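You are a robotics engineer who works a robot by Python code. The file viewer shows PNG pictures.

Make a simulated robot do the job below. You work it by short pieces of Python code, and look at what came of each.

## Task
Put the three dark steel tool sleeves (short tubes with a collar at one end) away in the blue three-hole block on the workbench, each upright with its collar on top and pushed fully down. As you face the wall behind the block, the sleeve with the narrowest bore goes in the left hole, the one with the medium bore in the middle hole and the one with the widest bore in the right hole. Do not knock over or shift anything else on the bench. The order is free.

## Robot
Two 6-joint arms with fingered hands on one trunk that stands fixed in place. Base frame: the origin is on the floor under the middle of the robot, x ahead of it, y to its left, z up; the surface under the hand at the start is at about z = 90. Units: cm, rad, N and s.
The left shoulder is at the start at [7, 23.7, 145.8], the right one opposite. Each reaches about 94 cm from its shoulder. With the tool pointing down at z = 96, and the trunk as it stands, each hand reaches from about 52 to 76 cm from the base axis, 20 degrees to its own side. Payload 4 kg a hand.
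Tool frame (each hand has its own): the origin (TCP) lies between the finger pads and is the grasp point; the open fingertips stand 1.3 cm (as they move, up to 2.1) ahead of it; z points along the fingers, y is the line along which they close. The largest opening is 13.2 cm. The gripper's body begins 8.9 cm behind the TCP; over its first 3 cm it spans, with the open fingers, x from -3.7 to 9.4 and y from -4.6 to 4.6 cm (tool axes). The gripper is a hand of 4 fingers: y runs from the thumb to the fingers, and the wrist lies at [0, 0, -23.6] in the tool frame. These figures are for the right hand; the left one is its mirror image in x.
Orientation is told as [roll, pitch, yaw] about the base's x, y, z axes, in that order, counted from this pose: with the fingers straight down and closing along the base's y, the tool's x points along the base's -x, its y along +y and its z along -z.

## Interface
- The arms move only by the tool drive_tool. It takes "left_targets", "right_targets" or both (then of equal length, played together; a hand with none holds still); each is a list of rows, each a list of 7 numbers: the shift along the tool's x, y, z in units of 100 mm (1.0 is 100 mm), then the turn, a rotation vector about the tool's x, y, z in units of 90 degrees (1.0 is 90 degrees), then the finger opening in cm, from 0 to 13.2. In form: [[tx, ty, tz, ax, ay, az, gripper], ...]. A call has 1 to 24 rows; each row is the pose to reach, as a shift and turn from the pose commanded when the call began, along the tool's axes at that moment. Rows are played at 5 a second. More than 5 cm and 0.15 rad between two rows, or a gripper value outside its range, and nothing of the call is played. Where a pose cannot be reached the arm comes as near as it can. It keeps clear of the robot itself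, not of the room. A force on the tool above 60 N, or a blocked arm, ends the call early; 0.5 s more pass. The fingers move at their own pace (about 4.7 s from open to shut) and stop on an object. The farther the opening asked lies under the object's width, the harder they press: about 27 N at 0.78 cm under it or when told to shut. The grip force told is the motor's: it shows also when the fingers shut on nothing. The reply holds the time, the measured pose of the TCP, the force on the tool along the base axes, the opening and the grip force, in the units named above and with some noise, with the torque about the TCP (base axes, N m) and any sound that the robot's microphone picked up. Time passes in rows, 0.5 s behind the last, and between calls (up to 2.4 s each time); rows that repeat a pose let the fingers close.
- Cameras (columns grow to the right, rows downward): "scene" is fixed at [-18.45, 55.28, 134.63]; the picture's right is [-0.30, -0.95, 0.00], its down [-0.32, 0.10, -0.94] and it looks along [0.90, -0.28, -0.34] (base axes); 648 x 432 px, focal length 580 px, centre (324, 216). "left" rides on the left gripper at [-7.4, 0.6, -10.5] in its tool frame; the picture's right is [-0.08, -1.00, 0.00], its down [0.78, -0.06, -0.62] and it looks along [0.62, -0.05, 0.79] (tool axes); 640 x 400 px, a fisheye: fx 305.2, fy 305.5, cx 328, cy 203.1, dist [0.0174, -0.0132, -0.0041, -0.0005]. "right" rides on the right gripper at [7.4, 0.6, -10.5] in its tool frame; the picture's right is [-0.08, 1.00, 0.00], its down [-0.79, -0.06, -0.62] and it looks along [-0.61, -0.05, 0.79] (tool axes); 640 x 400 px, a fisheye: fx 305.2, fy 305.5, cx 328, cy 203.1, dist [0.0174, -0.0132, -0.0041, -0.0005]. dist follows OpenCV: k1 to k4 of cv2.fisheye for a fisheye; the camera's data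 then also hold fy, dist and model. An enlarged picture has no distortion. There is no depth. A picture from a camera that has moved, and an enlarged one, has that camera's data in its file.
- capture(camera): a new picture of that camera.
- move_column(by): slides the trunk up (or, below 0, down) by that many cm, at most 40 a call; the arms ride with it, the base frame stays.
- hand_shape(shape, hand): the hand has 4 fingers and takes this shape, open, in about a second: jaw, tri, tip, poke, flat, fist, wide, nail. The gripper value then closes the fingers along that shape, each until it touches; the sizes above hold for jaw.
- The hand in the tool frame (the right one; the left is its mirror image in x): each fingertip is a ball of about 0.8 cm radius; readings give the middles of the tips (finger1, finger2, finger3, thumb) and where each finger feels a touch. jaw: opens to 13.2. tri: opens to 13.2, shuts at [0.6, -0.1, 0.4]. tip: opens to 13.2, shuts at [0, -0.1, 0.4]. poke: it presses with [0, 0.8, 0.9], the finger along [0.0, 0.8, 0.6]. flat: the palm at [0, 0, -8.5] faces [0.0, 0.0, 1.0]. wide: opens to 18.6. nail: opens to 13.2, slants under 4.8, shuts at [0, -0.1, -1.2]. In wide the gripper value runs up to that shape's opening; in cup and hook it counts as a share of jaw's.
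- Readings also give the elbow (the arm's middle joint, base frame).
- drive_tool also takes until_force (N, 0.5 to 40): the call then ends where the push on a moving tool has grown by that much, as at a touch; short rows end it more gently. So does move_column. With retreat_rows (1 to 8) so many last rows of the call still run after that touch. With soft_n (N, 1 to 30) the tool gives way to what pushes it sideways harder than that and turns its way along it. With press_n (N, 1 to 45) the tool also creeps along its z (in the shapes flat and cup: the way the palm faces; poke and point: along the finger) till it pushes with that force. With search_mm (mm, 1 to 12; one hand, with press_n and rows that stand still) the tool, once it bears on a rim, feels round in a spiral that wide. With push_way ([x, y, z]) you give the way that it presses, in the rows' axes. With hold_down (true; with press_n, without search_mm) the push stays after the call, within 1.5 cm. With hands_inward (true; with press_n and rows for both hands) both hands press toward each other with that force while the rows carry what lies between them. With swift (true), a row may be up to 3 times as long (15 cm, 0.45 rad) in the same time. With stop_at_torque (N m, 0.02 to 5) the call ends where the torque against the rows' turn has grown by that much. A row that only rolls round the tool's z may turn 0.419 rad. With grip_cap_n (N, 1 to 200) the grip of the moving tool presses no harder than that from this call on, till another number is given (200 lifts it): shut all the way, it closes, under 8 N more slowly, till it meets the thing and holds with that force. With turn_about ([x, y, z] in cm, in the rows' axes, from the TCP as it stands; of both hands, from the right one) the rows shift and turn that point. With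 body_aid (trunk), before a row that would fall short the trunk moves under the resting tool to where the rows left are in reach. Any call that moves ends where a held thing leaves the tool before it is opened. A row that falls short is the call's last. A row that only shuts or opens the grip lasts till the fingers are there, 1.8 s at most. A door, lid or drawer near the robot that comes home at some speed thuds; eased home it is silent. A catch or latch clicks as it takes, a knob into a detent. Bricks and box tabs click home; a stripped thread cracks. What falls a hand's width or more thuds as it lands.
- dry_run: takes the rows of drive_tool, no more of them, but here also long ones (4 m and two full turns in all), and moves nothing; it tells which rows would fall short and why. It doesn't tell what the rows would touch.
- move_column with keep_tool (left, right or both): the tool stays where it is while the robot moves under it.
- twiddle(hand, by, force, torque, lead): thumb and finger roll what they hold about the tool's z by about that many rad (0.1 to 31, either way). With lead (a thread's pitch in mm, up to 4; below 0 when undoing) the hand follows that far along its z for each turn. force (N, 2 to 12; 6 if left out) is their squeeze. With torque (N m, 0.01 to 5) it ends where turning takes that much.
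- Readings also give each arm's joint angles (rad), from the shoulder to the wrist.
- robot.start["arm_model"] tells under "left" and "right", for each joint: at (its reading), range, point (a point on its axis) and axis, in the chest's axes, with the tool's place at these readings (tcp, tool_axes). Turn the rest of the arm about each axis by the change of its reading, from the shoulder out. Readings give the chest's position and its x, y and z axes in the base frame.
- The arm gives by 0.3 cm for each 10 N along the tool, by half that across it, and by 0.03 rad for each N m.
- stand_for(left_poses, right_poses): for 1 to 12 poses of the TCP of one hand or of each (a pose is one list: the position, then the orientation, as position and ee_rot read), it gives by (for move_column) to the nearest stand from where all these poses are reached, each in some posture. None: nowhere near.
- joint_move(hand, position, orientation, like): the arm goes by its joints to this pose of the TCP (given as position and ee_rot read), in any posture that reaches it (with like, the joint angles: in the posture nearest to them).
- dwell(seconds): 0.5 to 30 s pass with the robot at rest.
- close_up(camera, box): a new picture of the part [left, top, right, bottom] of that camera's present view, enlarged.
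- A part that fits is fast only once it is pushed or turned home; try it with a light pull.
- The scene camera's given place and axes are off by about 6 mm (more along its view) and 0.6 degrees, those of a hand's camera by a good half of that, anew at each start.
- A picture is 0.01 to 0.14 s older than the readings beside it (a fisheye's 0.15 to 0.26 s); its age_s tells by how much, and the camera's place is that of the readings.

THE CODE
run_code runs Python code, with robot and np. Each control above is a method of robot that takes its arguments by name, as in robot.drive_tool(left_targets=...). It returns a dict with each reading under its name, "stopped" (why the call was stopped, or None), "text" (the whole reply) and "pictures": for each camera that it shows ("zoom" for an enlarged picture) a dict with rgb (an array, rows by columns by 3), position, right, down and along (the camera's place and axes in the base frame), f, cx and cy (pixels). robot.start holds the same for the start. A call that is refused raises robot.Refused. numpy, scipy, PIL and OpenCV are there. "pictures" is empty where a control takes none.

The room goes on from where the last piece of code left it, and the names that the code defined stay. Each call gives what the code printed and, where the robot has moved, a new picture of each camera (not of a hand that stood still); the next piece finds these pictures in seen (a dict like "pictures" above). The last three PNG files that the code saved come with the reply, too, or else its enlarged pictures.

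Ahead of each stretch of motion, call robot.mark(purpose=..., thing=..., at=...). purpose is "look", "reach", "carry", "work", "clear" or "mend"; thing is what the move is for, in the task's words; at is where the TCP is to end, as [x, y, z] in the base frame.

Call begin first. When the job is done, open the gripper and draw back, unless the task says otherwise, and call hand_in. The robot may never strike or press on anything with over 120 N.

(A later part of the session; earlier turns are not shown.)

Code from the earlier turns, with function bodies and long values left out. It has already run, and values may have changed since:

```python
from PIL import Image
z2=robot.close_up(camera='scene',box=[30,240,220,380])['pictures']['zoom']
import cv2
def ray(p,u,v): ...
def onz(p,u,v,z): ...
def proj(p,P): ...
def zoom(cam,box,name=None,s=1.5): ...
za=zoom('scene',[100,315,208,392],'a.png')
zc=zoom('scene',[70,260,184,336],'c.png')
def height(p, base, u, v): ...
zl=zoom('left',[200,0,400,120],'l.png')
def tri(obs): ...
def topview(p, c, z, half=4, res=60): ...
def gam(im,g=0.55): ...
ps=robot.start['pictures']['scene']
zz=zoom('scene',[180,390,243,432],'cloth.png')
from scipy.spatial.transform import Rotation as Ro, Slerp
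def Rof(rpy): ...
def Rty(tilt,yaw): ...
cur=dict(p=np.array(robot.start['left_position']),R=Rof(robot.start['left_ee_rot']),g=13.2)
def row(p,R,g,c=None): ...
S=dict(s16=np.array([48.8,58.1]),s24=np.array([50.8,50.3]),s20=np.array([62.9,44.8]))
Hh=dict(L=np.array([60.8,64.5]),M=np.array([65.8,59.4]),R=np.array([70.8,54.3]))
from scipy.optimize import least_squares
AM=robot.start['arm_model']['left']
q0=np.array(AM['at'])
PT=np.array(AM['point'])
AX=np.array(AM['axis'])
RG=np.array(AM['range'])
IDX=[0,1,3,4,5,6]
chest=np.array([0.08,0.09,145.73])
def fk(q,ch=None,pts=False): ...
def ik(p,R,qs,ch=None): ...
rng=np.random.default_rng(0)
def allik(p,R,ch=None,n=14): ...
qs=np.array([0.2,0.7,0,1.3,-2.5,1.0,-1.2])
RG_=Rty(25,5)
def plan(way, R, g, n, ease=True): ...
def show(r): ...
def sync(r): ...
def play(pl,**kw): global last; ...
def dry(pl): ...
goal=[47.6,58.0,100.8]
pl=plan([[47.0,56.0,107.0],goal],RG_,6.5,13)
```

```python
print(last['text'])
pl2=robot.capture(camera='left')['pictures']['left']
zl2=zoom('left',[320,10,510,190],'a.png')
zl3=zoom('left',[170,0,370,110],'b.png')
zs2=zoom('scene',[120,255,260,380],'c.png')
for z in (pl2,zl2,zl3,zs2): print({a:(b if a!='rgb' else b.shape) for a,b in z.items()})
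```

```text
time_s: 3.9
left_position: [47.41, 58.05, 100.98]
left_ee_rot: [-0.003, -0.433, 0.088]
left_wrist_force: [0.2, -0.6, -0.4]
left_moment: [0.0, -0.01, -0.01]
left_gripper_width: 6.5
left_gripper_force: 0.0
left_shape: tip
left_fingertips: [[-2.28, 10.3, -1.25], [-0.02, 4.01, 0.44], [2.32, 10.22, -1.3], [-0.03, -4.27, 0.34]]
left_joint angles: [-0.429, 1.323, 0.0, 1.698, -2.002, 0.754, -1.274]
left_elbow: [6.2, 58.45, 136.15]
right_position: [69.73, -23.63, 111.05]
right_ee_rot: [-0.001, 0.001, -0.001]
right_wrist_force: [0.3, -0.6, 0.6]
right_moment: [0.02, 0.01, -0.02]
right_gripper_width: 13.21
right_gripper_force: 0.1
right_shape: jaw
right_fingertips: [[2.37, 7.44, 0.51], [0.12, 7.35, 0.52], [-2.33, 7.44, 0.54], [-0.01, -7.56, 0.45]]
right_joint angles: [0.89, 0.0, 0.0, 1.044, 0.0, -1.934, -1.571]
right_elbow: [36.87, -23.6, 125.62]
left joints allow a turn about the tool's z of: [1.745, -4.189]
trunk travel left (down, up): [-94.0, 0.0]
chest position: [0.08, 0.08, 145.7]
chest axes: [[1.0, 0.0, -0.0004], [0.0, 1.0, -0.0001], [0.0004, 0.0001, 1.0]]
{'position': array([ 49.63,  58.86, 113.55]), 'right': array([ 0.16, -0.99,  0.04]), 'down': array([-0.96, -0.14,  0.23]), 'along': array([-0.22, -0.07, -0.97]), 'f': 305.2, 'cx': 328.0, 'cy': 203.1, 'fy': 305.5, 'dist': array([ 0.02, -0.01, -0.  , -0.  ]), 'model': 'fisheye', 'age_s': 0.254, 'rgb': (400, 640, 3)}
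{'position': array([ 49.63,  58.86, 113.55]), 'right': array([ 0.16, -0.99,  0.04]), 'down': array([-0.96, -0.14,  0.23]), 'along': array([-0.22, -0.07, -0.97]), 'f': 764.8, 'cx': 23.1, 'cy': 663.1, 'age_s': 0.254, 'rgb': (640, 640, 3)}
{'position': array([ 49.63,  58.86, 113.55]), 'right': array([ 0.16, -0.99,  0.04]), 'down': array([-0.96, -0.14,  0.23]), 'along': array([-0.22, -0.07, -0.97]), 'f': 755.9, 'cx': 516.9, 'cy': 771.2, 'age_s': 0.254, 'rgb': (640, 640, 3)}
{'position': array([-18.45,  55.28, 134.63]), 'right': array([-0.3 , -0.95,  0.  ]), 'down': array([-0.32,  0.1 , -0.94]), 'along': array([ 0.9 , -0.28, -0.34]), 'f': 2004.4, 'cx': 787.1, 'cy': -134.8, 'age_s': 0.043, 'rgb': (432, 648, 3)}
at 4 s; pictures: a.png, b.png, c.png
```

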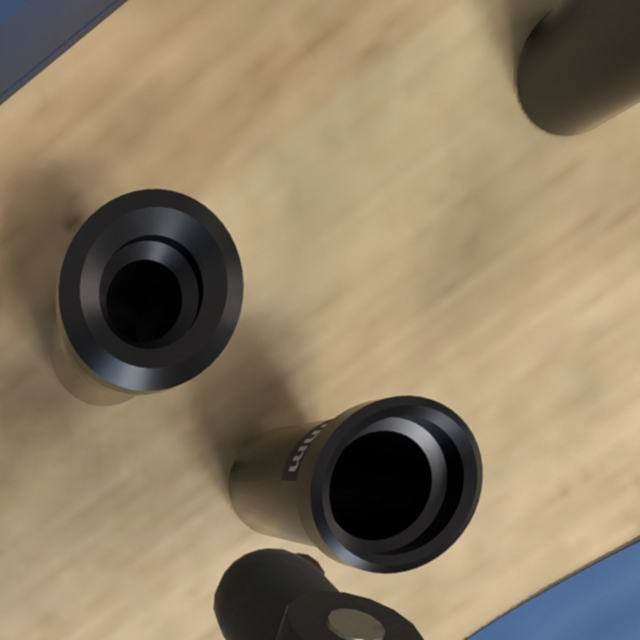

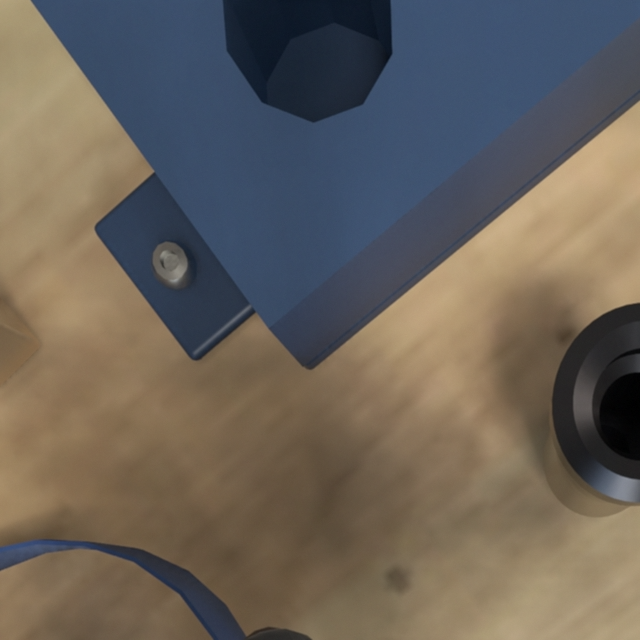

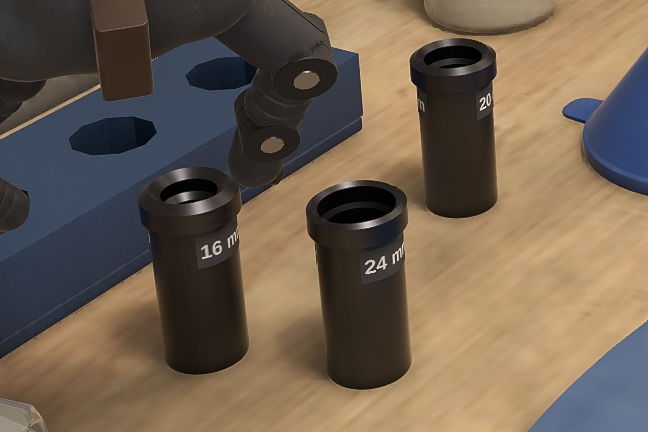

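```python
from scipy.ndimage import map_coordinates, gaussian_filter
def fitcirc(p,c,z,r0=1.88,w=0.5,ang=None,it=3):
    g=gaussian_filter(p['rgb'][...,0].astype(float),1);c=np.array(c,float);r=r0
    away=np.arctan2(*(c-p['position'][:2])[::-1])
    A=away+np.radians(np.linspace(-105,105,70)) if ang is None else np.radians(ang)
    for k in range(it):
        E=[]
        for a in A:
            rr=np.linspace(r-w,r+w,120);P=np.c_[c[0]+rr*np.cos(a),c[1]+rr*np.sin(a),0*rr+z];uv=proj(p,P)
            if uv.min()<1 or uv[:,0].max()>g.shape[1]-2 or uv[:,1].max()>g.shape[0]-2: continue
            d=np.gradient(map_coordinates(g,[uv[:,1],uv[:,0]],order=1));E.append(P[d.argmax(),:2])
        E=np.array(E)
        s=least_squares(lambda x:np.linalg.norm(E-x[:2],axis=1)-x[2],[*c,r],loss='cauchy',f_scale=0.02);c=s.x[:2];r=s.x[2];w=max(w/2,0.15)
    return np.round(np.r_[s.x,np.median(np.abs(s.fun)),len(E)],3)
np.set_printoptions(precision=3)
for z in (96,96.5,97):
    print(z,'24 first',fitcirc(zl,onz(zl,503,75,z)[:2],z,ang=np.arange(0,360,5)),'24 now',fitcirc(zl2,onz(zl2,396,485,z)[:2],z))
    print(z,'16 first',fitcirc(zl,onz(zl,183,150,z)[:2],z),'16 now',fitcirc(zl2,onz(zl2,151,293,z)[:2],z))
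zl4=zoom('left',[200,130,460,300],'a.png')
zl5=zoom('left',[470,0,600,130],'b.png')
zs3=zoom('scene',[36,305,144,377],'c.png')
r2=last
tips=np.array(r2['left_position'])+np.array(r2['left_fingertips'])@Rof(r2['left_ee_rot']).T
print(tips,proj(zl4,tips))
print(tri([(zl3,271,328),(z2,203,300)]),tri([(zl3,310,368),(z2,215,378)]),tri([(zl3,170,260),(z2,123,357)]))
```

```text
96 24 first [50.886 50.19   1.908  0.003 51.   ] 24 now [50.978 49.8    1.967  0.003 70.   ]
96 16 first [48.705 58.215  1.906  0.004 70.   ] 16 now [54.056 56.145  1.973  0.003 70.   ]
96.5 24 first [50.856 50.229  1.87   0.003 51.   ] 24 now [50.94  50.058  1.911  0.004 70.   ]
96.5 16 first [48.718 58.098  1.868  0.004 70.   ] 16 now [53.929 56.223  1.917  0.003 70.   ]
97 24 first [50.826 50.269  1.833  0.003 51.   ] 24 now [50.902 50.316  1.855  0.003 70.   ]
97 16 first [48.731 57.981  1.831  0.003 70.   ] 16 now [53.804 56.3    1.86   0.003 70.   ]
[[ 48.056  68.451 103.043]
 [ 47.265  62.061 100.578]
 [ 43.883  68.002 101.159]
 [ 47.949  53.81  100.696]] [[-383.12   131.968]
 [ 102.434  227.671]
 [-244.616  363.028]
 [ 533.36   257.688]]
(array([54.926, 65.191, 93.381]), [0.3, 0.3]) (array([55.105, 65.213, 89.367]), [0.31, 0.31]) (array([57.083, 69.087, 89.895]), [0.31, 0.31])
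at 4 s; pictures: a.png, b.png, c.png
```

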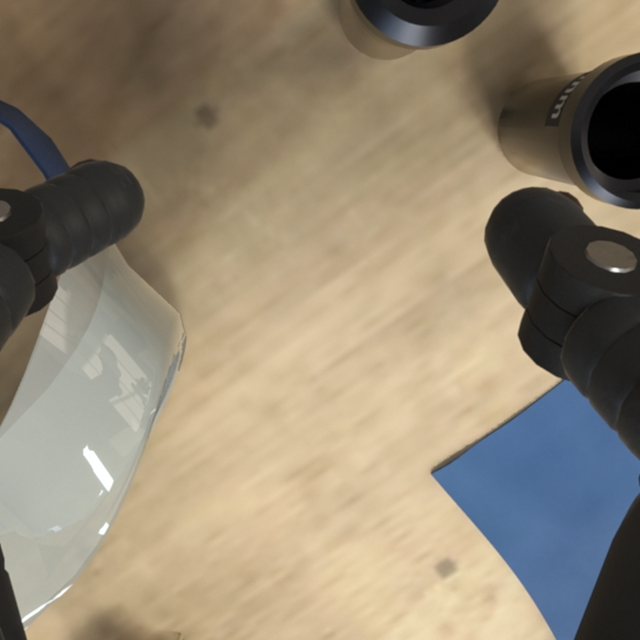

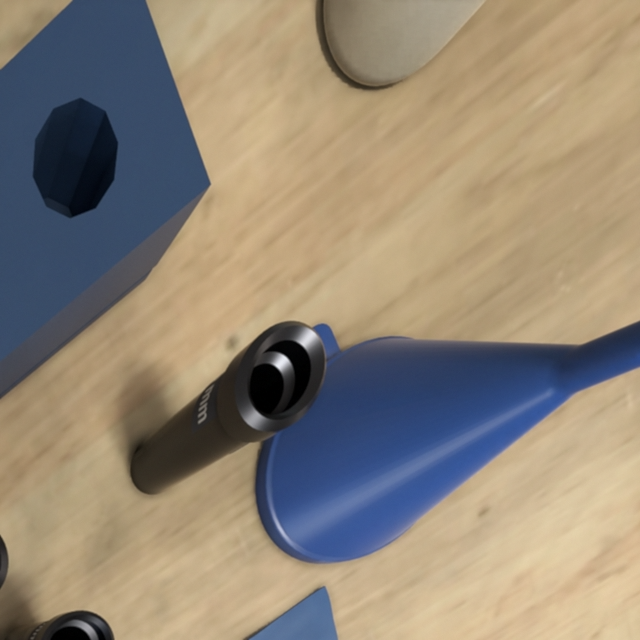

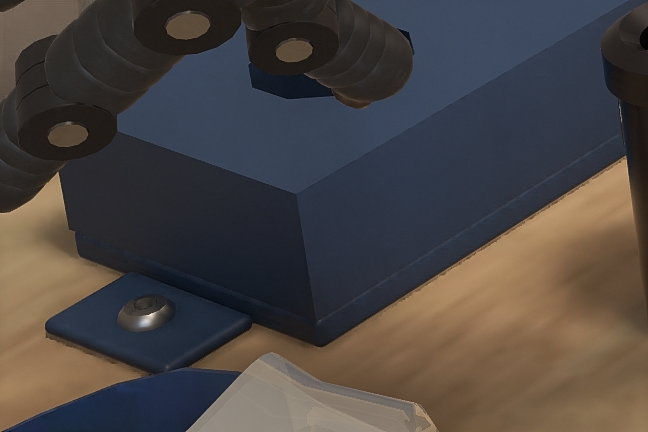

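```python
f1=zoom('left',[195,125,275,205]);f2=zoom('left',[385,140,465,220])
f3=zoom('scene',[75,295,120,335]);f4=zoom('scene',[150,280,195,320])
def ball(p,P,r=0.8,im=None,col=(0,255,0)):
    im=gam(p['rgb']).copy() if im is None else im
    d=P-p['position'];d/=np.linalg.norm(d);a=np.cross(d,[1,0.3,0.2]);a/=np.linalg.norm(a);b=np.cross(d,a)
    t=np.linspace(0,2*np.pi,40);uv=proj(p,P+r*(np.outer(np.cos(t),a)+np.outer(np.sin(t),b)))
    cv2.polylines(im,[np.round(uv).astype(np.int32)],True,col,1);return im
Image.fromarray(np.hstack([ball(f1,tips[1]),ball(f2,tips[3])])).save('a.png')
Image.fromarray(np.hstack([ball(f3,tips[1]),ball(f4,tips[3])])).save('b.png')
print(proj(f1,tips[1]),proj(f2,tips[3]),proj(f3,tips[1]),proj(f4,tips[3]))
zl6=zoom('left',[200,0,560,40]);Image.fromarray(gam(zl6['rgb'],0.7)).resize((1280,1280),Image.BICUBIC).save('c.png')
```

```text
[[351.285 417.735]] [[283.228 397.586]] [[391.243 198.408]] [[349.212 216.038]]
at 4 s; pictures: a.png, b.png, c.png
```

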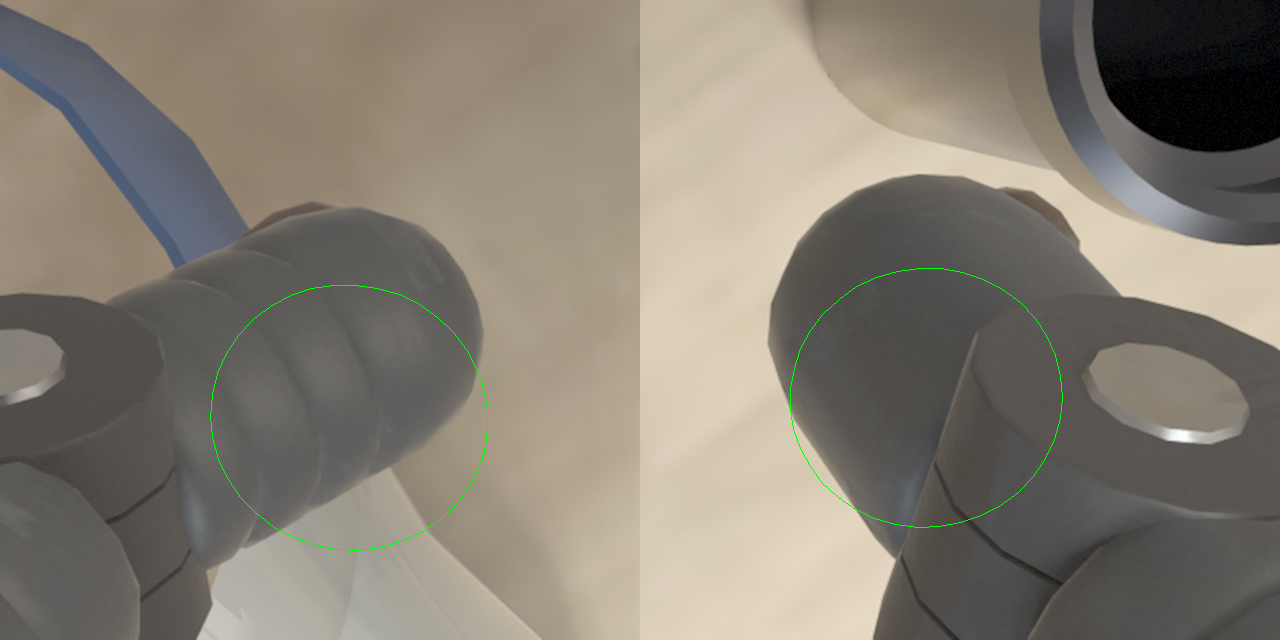

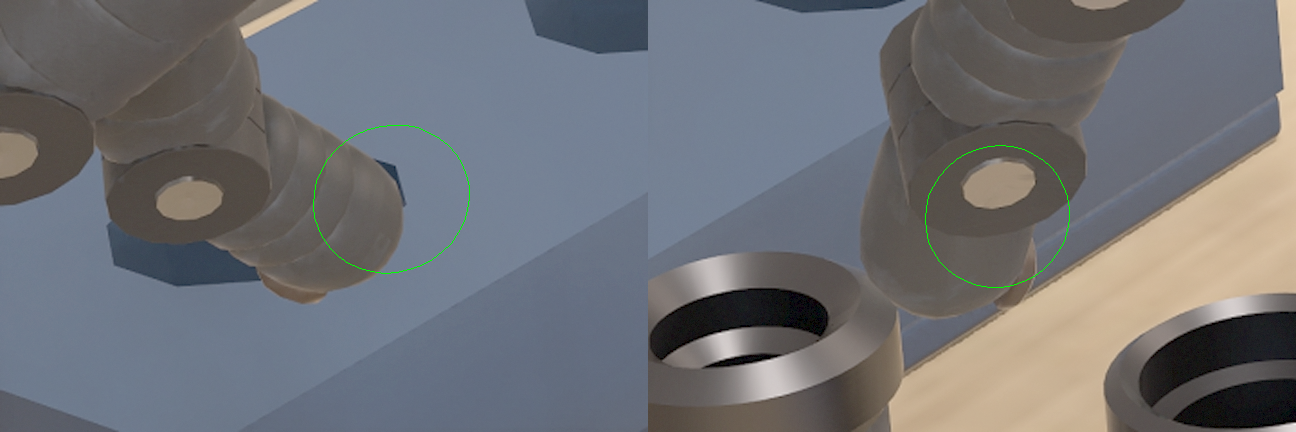

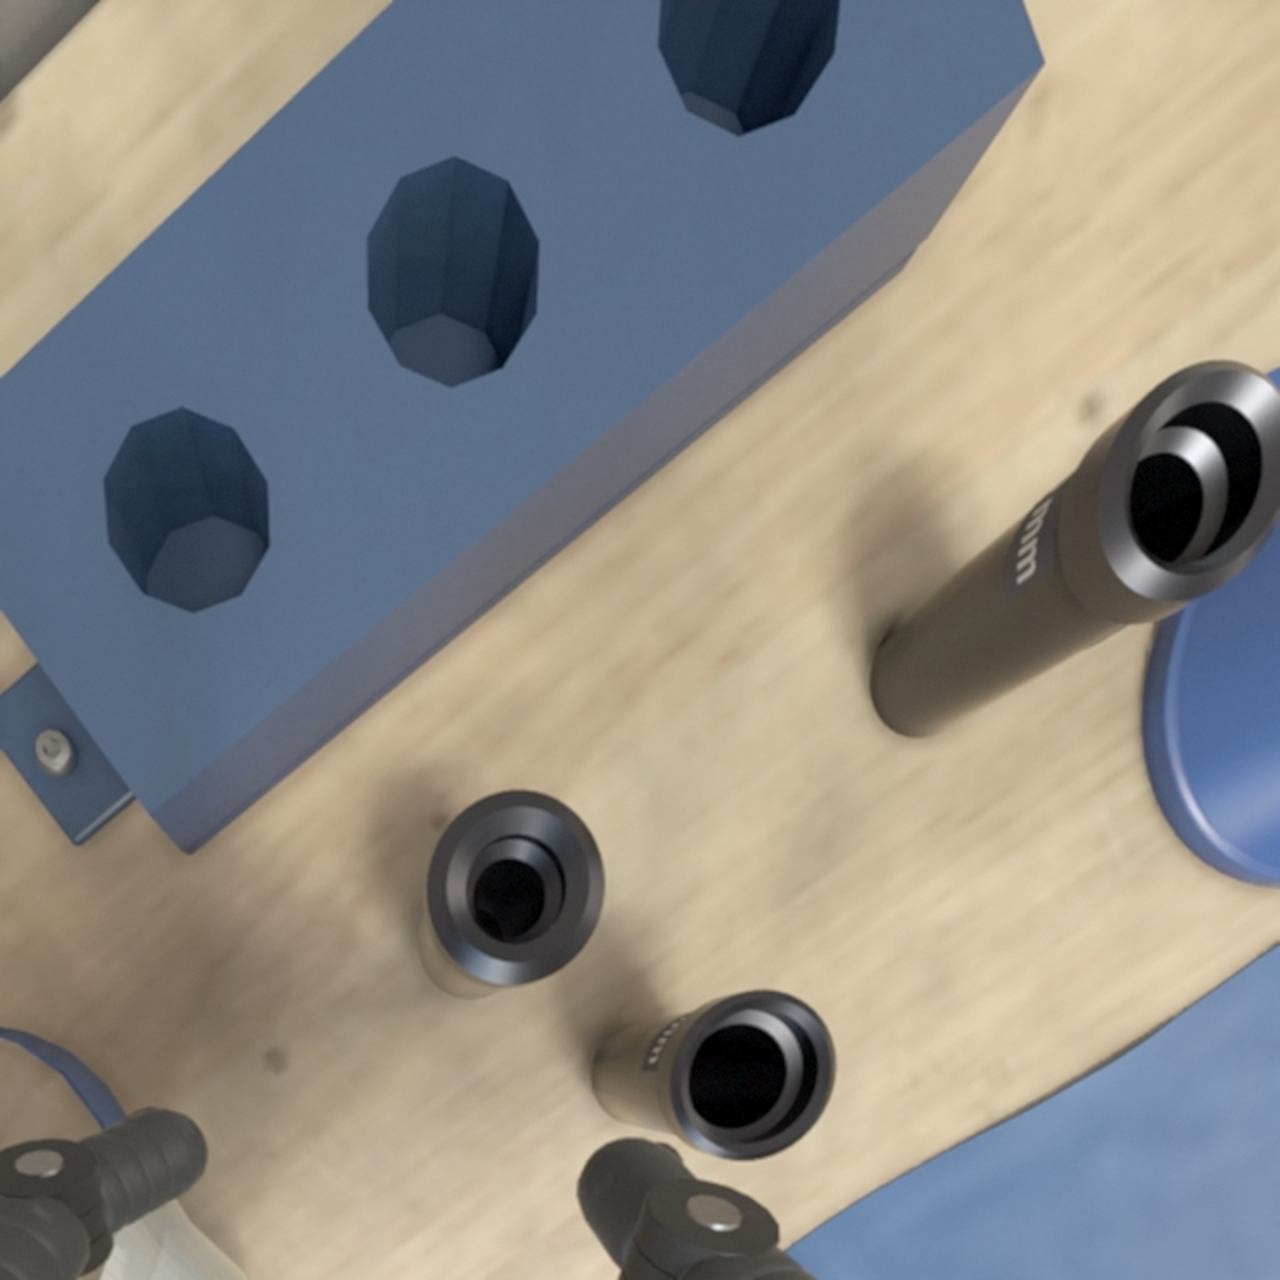

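```python
def corr(p,x):
    # x: 3 shift (camera axes), 3 rot (camera axes)
    M=np.array([p['right'],p['down'],p['along']]).T;q=dict(p)
    q['position']=p['position']+M@x[:3];M2=M@Ro.from_rotvec(x[3:6]).as_matrix()
    q['right'],q['down'],q['along']=M2.T;return q
def pcen(p,V,z=93.5):
    return proj(p,np.mean([onz(p,*v,z) for v in V],0))[0]
VL=np.array([(183,407),(234,424),(267,481),(270,545),(246,597),(193,613),(143,592),(108,541),(104,478),(129,427)])/2
VM=np.array([(453,156),(509,180),(539,239),(537,311),(503,368),(452,387),(397,362),(368,305),(367,234),(398,177)])/2
VR=[(80,97),(105,109),(118,141),(114,179),(98,208),(71,218),(46,207),(33,177),(35,138),(54,107)]
WL=[(42,317),(44,337),(80,350),(130,346),(176,330),(200,307),(195,287),(162,276),(113,279),(66,295)]
WM=[(263,201),(268,219),(304,227),(351,224),(391,210),(407,189),(400,171),(369,163),(323,166),(282,181)]
WR=[(454,96),(461,112),(494,121),(538,118),(575,105),(589,87),(581,71),(550,64),(507,67),(471,79)]
zs24=zoom('scene',[178,298,222,330],'a.png');zs20=zoom('scene',[206,256,250,288],'b.png');zs16=zoom('scene',[129,296,173,328],'c.png')
# obs: name -> list of (cam 's'/'h', view id, pic, uv)
OB={
'L':[('h',1,zl6,pcen(zl6,VL)),('s',0,zc,pcen(zc,WL))],
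'M':[('h',1,zl6,pcen(zl6,VM)),('s',0,zc,pcen(zc,WM))],
'R':[('h',1,zl5,pcen(zl5,VR)),('s',0,zc,pcen(zc,WR))],
'c1':[('h',1,zl3,(271,328)),('s',0,zs3,(297,193))],
'c1b':[('h',1,zl3,(310,368)),('s',0,zs3,(321,346))],
'c2':[('h',1,zl5,(211,184)),('s',0,z2,(556,94))],
'cloth':[('h',0,zl,(412,504)),('h',1,zl4,(431,471)),('s',0,zz,(251,370))],
'knot':[('h',0,zl,(437,596)),('h',1,zl4,(446,567))],
's24':[('h',0,zl,proj(zl,[50.856,50.229,96.5])[0]),('h',1,zl2,proj(zl2,[50.94,50.058,96.5])[0]),('s',0,zs2,(356.5,206))],
's16':[('h',1,zl2,proj(zl2,[53.929,56.223,96.5])[0]),('s',0,zs2,(189,192))],
's16o':[('h',0,zl,proj(zl,[48.718,58.098,96.5])[0]),('s',0,za,(225,95))],
'tf':[('h',1,f1,(346,342)),('s',0,f3,(326,218))],
'tt':[('h',1,f2,(293,335)),('s',0,f4,(300,231))],
}
KN={'tf':(1,tips[1]),'tt':(1,tips[3])}
def BA(nv):
    names=list(OB);P0=np.array([tri([(o[2],*o[3]) for o in OB[n]])[0] for n in names])
    def f(x):
        xs,xh=x[:6],x[6:12];xv=x[12:12+6*nv].reshape(nv,6);P=x[12+6*nv:].reshape(-1,3);r=[xs/[.5,.5,.8,.008,.008,.008],xh/[.3,.3,.4,.005,.005,.005],(xv/[.03,.03,.03,.001,.001,.001]).ravel()]
        D=dict(zip(names,P))
        for n,Q in D.items():
            for c,v,p,uv in OB[n]:
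                q=corr(p,xs) if c=='s' else corr(p,xh+xv[v])
                d=ray(q,*uv);e=Q-q['position'];r.append((e-d*(e@d))/0.04)
            if n in KN: r.append((Q-KN[n][1])/0.08)
        zz_=np.array([D[k][2] for k in ('L','M','R','c1','c2')]);r.append((zz_-zz_.mean())/0.02)
        zz_=np.array([D[k][2] for k in ('s24','s16','s16o')]);r.append((zz_-zz_.mean())/0.03)
        return np.concatenate(r)
    s=least_squares(f,np.r_[np.zeros(12+6*nv),P0.ravel()])
    x=s.x;D=dict(zip(names,x[12+6*nv:].reshape(-1,3)))
    print('cost',s.cost,'scene',x[:6],'hand',x[6:12]);[print(n,v) for n,v in D.items()]
    return x[:6],x[6:12],D
XS,XH,D=BA(2)
for n,p,V in (('L',zl6,VL),('M',zl6,VM),('R',zl5,VR)):
    Q=np.array([onz(corr(p,XH),*v,D[n][2]) for v in V]);print(n,np.linalg.norm(Q-Q.mean(0),axis=1).mean())
print(fitcirc(corr(zl2,XH),D['s24'][:2],D['s24'][2]),fitcirc(corr(zl,XH),D['s16o'][:2],D['s24'][2]))
```

```text
cost 4.625091014918126 scene [ 0.278  0.255  0.427  0.006  0.002 -0.002] hand [ 0.023  0.358 -0.006 -0.004 -0.003 -0.   ]
L [60.433 64.378 93.972]
M [65.505 59.352 93.97 ]
R [70.61  54.301 93.971]
c1 [54.336 64.711 93.972]
c1b [54.519 64.736 89.98 ]
c2 [70.977 48.172 93.972]
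cloth [37.346 51.546 89.95 ]
knot [33.337 50.156 90.01 ]
s24 [50.477 50.252 96.996]
s16 [53.404 56.241 97.002]
s16o [48.371 58.087 96.993]
tf [ 47.289  62.107 100.555]
tt [ 47.936  53.778 100.732]
L 1.880768871568377
M 1.883165694944207
R 1.9063518121403003
[50.491 50.247  1.863  0.004 70.   ] [48.365 58.049  1.849  0.003 70.   ]
at 4 s; pictures: a.png, b.png, c.png
```

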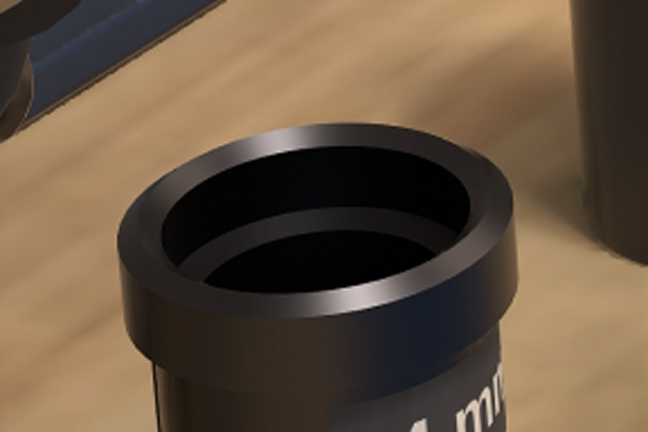

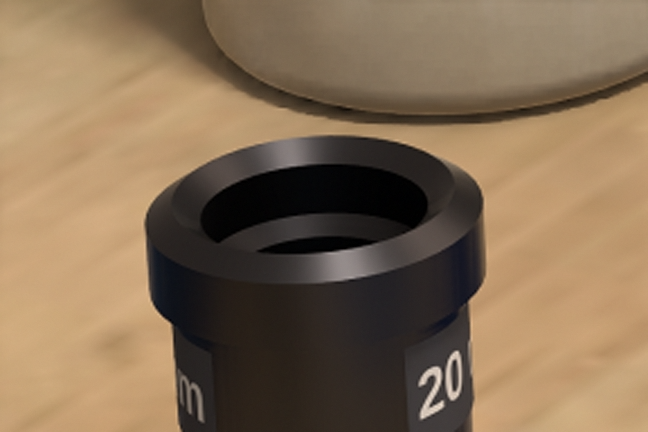

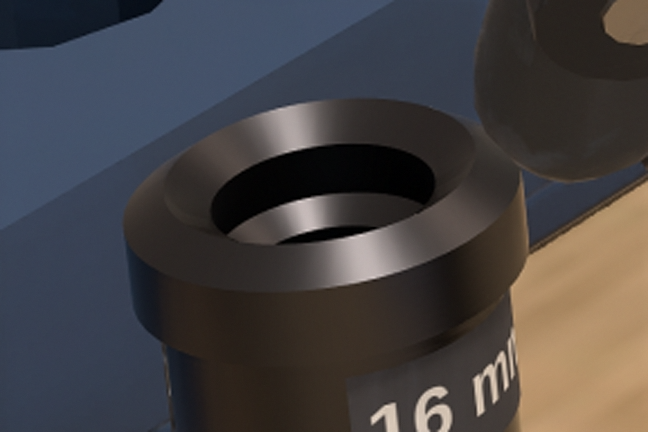

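```python
cs=lambda p:corr(p,XS); chh=lambda p:corr(p,XH)
print('goggles',tri([(cs(zs3),272,353),(chh(zl),35,251)]))
print('steel block',tri([(cs(ps),23,348),(chh(pl2),144,49)]))
print('s20',onz(cs(zs20),315,213,97.0), onz(chh(zl5),284,376,97.0))
for p,n,pts in ((zs24,'s24',[(320,317),(326,396)]),(zs16,'s16',[(326,290),(332,366)])):
    c=D[n];d=c[:2]-cs(p)['position'][:2];d/=np.linalg.norm(d);fr=np.r_[c[:2]-1.86*d,0]
    print(n,[height(cs(p),fr,*uv)[2] for uv in pts])
def tcp_for(c,z,R): return np.r_[c[:2],z]-R@np.array([0,-0.04,0.4])
R16=Rty(25,22)
g16=tcp_for(D['s16'],96.55,R16);print(g16)
for P in (g16,g16+[0,0,5.5],tcp_for(D['L'],102,R16),tcp_for(D['L'],97,R16)): print(ik(P,R16,qs))
```

```text
goggles (array([45.764, 63.779, 95.019]), [0.74, 0.74])
steel block (array([53.914, 72.091, 93.967]), [0.0, 0.0])
s20 [62.579 44.809 97.   ] [62.636 44.59  97.   ]
s24 [np.float64(97.01501188058107), np.float64(96.16837410507294)]
s16 [np.float64(96.99078216595048), np.float64(96.17135951751939)]
[53.232 56.214 96.913]
(array([-0.011,  0.816,  0.   ,  1.557, -2.495,  1.146, -1.158]), np.float64(7.883251317453791e-12))
(array([-0.023,  0.938,  0.   ,  1.668, -2.406,  1.217, -1.076]), np.float64(1.6022708510391143e-14))
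(array([ 0.351,  0.8  ,  0.   ,  1.192, -2.451,  1.216, -1.449]), np.float64(4.377753188441144e-13))
(array([ 0.361,  0.735,  0.   ,  1.07 , -2.49 ,  1.112, -1.508]), np.float64(2.194416140830367e-14))
at 4 s; pictures: none, as the robot has not moved
```

```python
pl=plan([g16+[0,0,3.9],g16],R16,5.6,10)
if dry(pl):
    robot.mark(purpose='reach',thing='sleeve with the narrowest bore',at=list(g16))
    r=play(pl)
def tipsof(r): return np.array(r['left_position'])+np.array(r['left_fingertips'])@Rof(r['left_ee_rot']).T
def check_pre(c):
    t=tipsof(last);print('tips',t[1],t[3],'mid',(t[1]+t[3])/2)
    z=zoom('left',[230,90,430,260],'a.png');print('collar',fitcirc(chh(z),c[:2],97.0,ang=np.r_[-40:60:4,150:230:4]))
    u,v=proj(cs(ps),np.r_[c[:2],95])[0];zoom('scene',[u-65,v-45,u+55,v+45],'b.png')
    return z
zz1=check_pre(D['s16'])
```

```text
every row is in reach
left fingertips at the last pose, as now bent (base frame): [[50.6, 66.4, 99.2], [51.7, 60.1, 96.6], [46.7, 64.8, 97.2], [54.8, 52.4, 96.7]]
{'stopped': None, 'time_s': 6.2, 'position': [53.11, 56.3, 96.87], 'ee_rot': [0.002, -0.437, 0.382], 'wrist_force': [-0.1, 0.5, -0.8], 'moment': [0.02, -0.03, 0.02], 'gripper_width': 5.52, 'gripper_force': 0.0, 'shape': 'tip', 'fingertips': [[-2.35, 10.05, -0.95], [-0.05, 3.47, 0.46], [2.23, 10.03, -1.0], [0.03, -3.77, 0.41]], 'joint angles': [-0.016, 0.824, 0.0, 1.56, -2.489, 1.145, -1.157], 'elbow': [9.59, 50.03, 121.08], "left joints allow a turn about the tool's z of": [1.745, -4.014], 'trunk travel left (down, up)': [-94.0, 0.0], 'chest position': [0.08, 0.08, 145.7]}
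tips [52.036 59.609 96.481] [54.654 52.858 96.479] mid [53.345 56.234 96.48 ]
collar [53.348 56.272  1.855  0.002 45.   ]
at 6 s; pictures: scene, left, a.png, b.png
```

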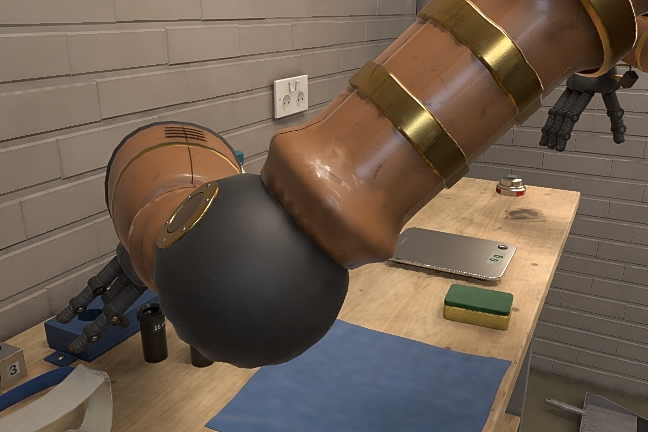

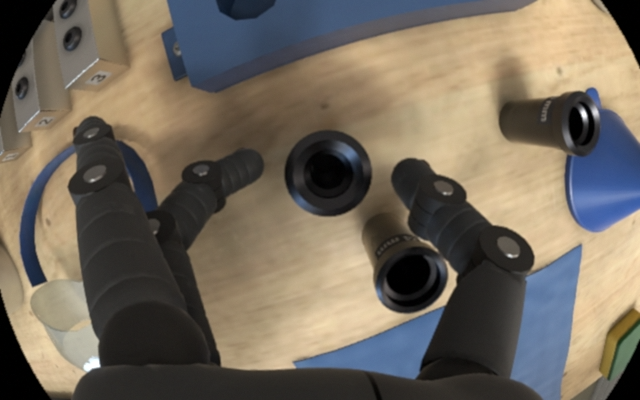

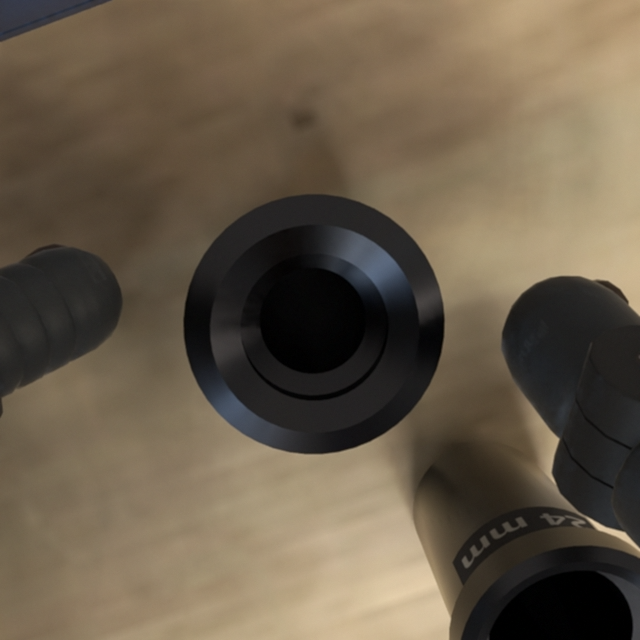

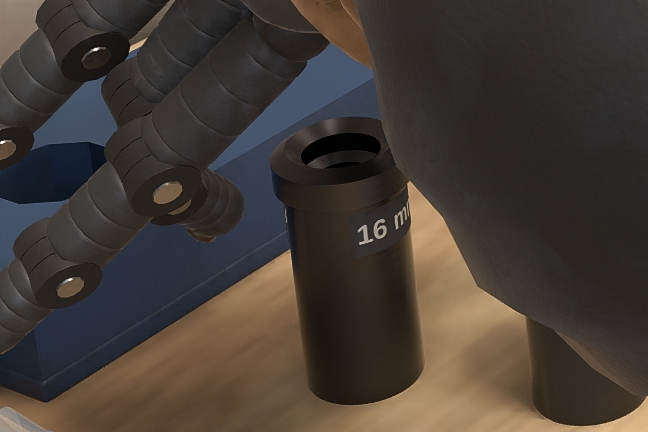

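```python
r=play([(cur['p'],cur['R'],2.8)])
zz2=check_pre(D['s16'])
```

```text
{'stopped': None, 'time_s': 8.1, 'position': [53.08, 56.32, 96.84], 'ee_rot': [0.001, -0.433, 0.382], 'wrist_force': [-1.1, 0.9, -0.6], 'mean force': [0.13, -0.29, -0.08], 'moment': [0.04, 0.04, -0.02], 'gripper_width': 3.26, 'gripper_force': 16.7, 'shape': 'tip', 'fingertips': [[-2.31, 8.47, 0.0], [0.02, 2.31, 0.46], [2.27, 8.65, 0.01], [-0.03, -2.42, 0.31]], 'touch': [None, [0.1, 1.86, 0.55], None, [-0.07, -1.79, 0.33]], 'joint angles': [-0.016, 0.826, 0.0, 1.56, -2.487, 1.145, -1.157], 'elbow': [9.51, 50.01, 121.31], "left joints allow a turn about the tool's z of": [1.745, -4.014], 'trunk travel left (down, up)': [-94.0, 0.0], 'chest position': [0.11, 0.12, 145.69]}
tips [52.38  58.529 96.416] [54.129 54.134 96.569] mid [53.254 56.331 96.493]
collar [53.196 56.314  1.88   0.001 45.   ]
at 8 s; pictures: scene, left, a.png, b.png
```

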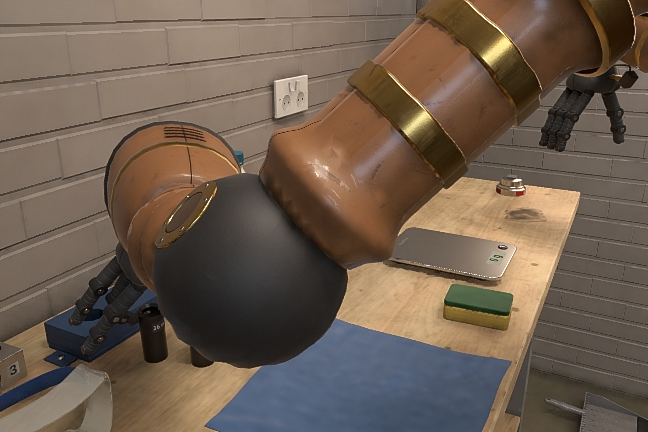

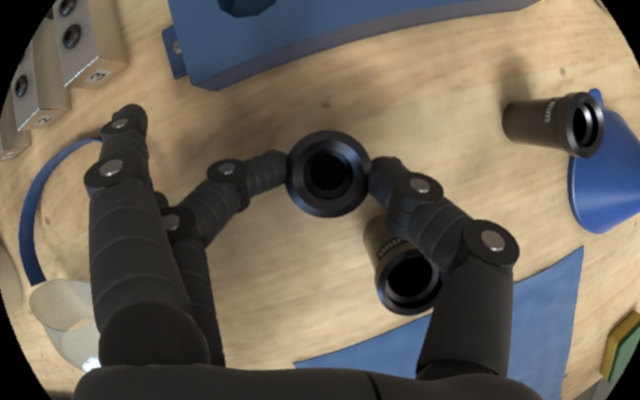

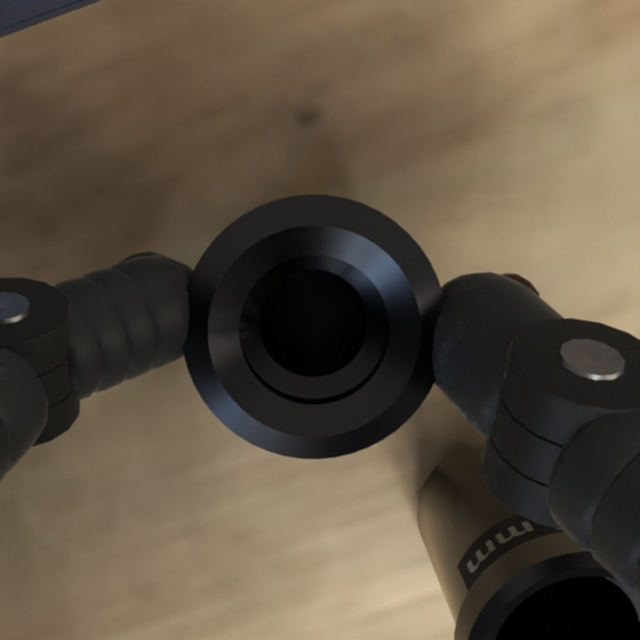

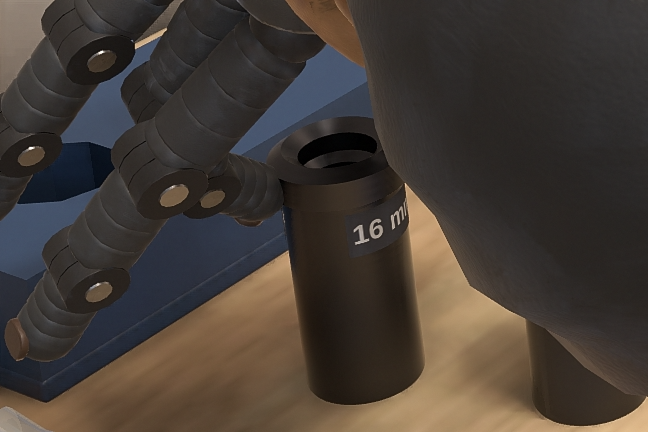

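```python
hov=tcp_for(D['L'],96.55+5.0,R16)
pl=plan([cur['p']+[0,0,6.0],hov+[0,0,1.0],hov],R16,2.8,15)
if dry(pl):
    robot.mark(purpose='carry',thing='sleeve with the narrowest bore',at=list(hov-[0,0,4.5]))
    r=play(pl)
def check_hover(c,zc_):
    t=tipsof(last);print('tips mid',(t[1]+t[3])/2)
    z=zoom('left',[200,60,460,300],'a.png');print('collar',fitcirc(chh(z),c[:2],zc_,ang=np.r_[-20:60:4,160:230:4]))
    u,v=proj(cs(ps),np.r_[c[:2],97.5])[0];s=zoom('scene',[u-65,v-45,u+65,v+45],'b.png')
    return z,s
h1,s1=check_hover(D['L'],102.1)
```

```text
every row is in reach
left fingertips at the last pose, as now bent (base frame): [[58.8, 73.1, 103.0], [59.4, 66.6, 101.5], [54.9, 71.6, 101.0], [61.1, 62.2, 101.7]]
{'stopped': None, 'time_s': 11.5, 'position': [60.11, 64.45, 101.93], 'ee_rot': [-0.001, -0.433, 0.38], 'wrist_force': [-0.3, 0.2, -3.5], 'moment': [0.03, -0.02, 0.04], 'gripper_width': 3.26, 'gripper_force': 15.5, 'shape': 'tip', 'fingertips': [[-2.33, 7.85, 0.49], [0.02, 2.31, 0.46], [2.25, 7.82, 0.41], [-0.03, -2.42, 0.31]], 'touch': [None, [-0.07, 1.72, 0.51], None, [0.0, -1.74, 0.28]], 'joint angles': [0.344, 0.805, 0.0, 1.19, -2.445, 1.208, -1.454], 'elbow': [18.37, 49.62, 123.22], "left joints allow a turn about the tool's z of": [1.571, -4.363], 'trunk travel left (down, up)': [-94.0, 0.0], 'chest position': [0.02, 0.01, 145.69]}
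tips mid [ 60.285  64.46  101.583]
collar [60.121 64.509  1.84   0.005 38.   ]
at 12 s; pictures: scene, left, a.png, b.png
```

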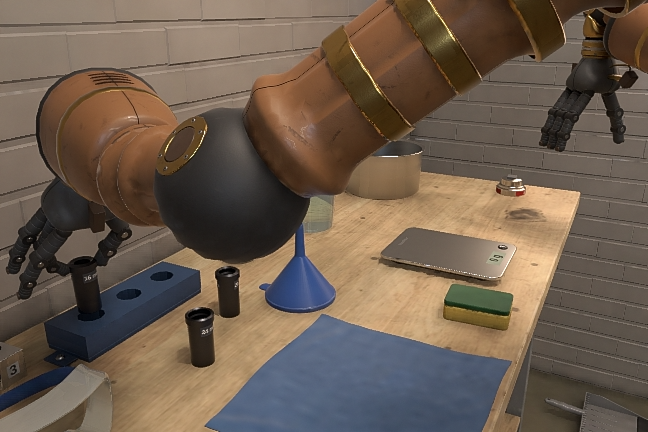

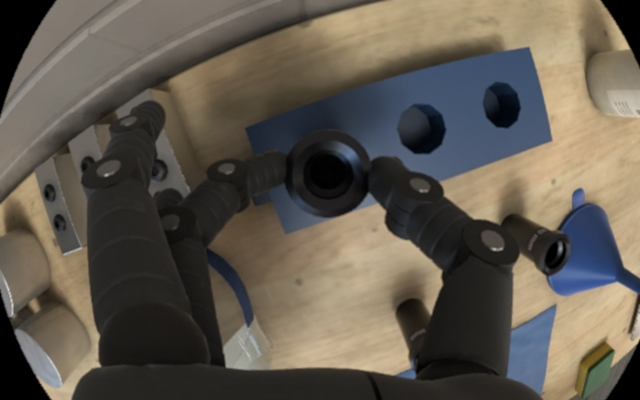

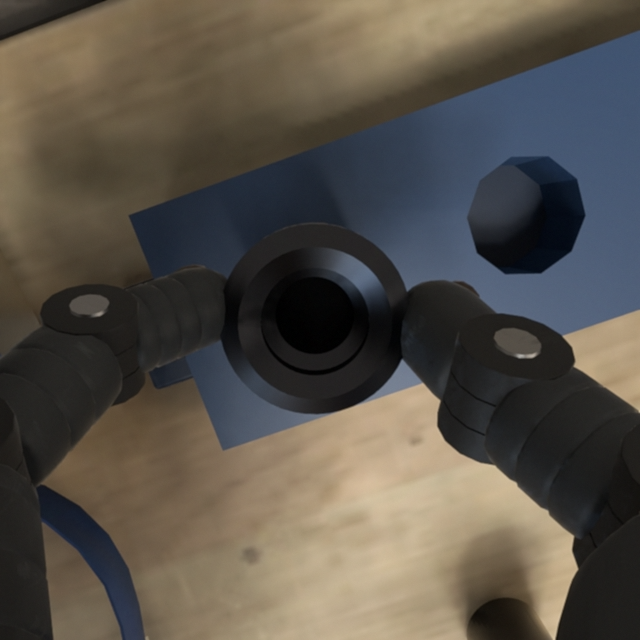

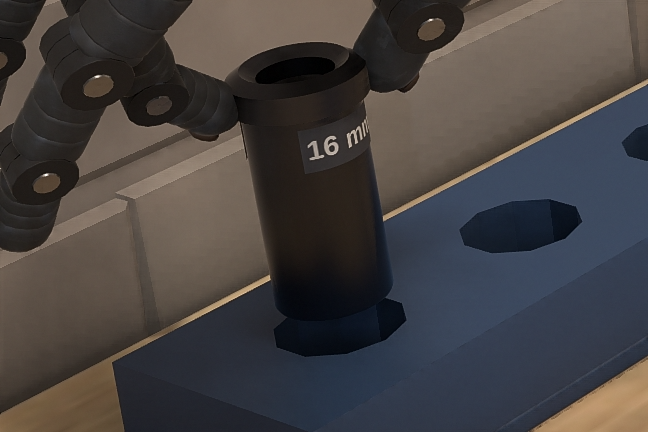

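```python
def axes_of(x):
    a=np.array([x[3],x[4],1.]);a/=np.linalg.norm(a);e1=np.cross([0,1,0],a);e1/=np.linalg.norm(e1);return a,e1,np.cross(a,e1)
def circ(x,h,r,A):
    a,e1,e2=axes_of(x);A=np.radians(A);return np.array(x[:3])+h*a+r*(np.outer(np.cos(A),e1)+np.outer(np.sin(A),e2))
def overlay(p,x,CS,s=2,g=0.5):
    im=cv2.resize(gam(p['rgb'],g),None,fx=s,fy=s,interpolation=cv2.INTER_CUBIC)
    for h,r in CS:
        for uv in proj(p,circ(x,h,r,np.arange(0,360,6))): cv2.circle(im,tuple(np.round((uv+.5)*s-.5).astype(int)),1,(0,255,0),-1)
    return im
CS=[(0,1.86),(-0.84,1.86),(-7,1.57)]
Image.fromarray(overlay(cs(zs2),[*D['s16'],0,0],CS)).save('a.png')
u,v=proj(cs(ps),np.r_[D['L'][:2],98])[0];s1=zoom('scene',[u-54,v-36,u+54,v+36])
x1=[60.15,64.5,102.05,0,0]
Image.fromarray(overlay(cs(s1),x1,CS)).save('b.png')
h1b=zoom('left',[273,118,383,228])
Image.fromarray(overlay(chh(h1b),x1,[(0,1.86),(-7,0.8)],s=1.5,g=0.35)).save('c.png')
print(onz(chh(h1),526.5,214.5,93.97),D['M'],onz(chh(h1),224,449,93.97),D['c1'])
```

```text
[65.025 59.327 93.97 ] [65.505 59.352 93.97 ] [54.061 64.668 93.97 ] [54.336 64.711 93.972]
at 12 s; pictures: a.png, b.png, c.png
```

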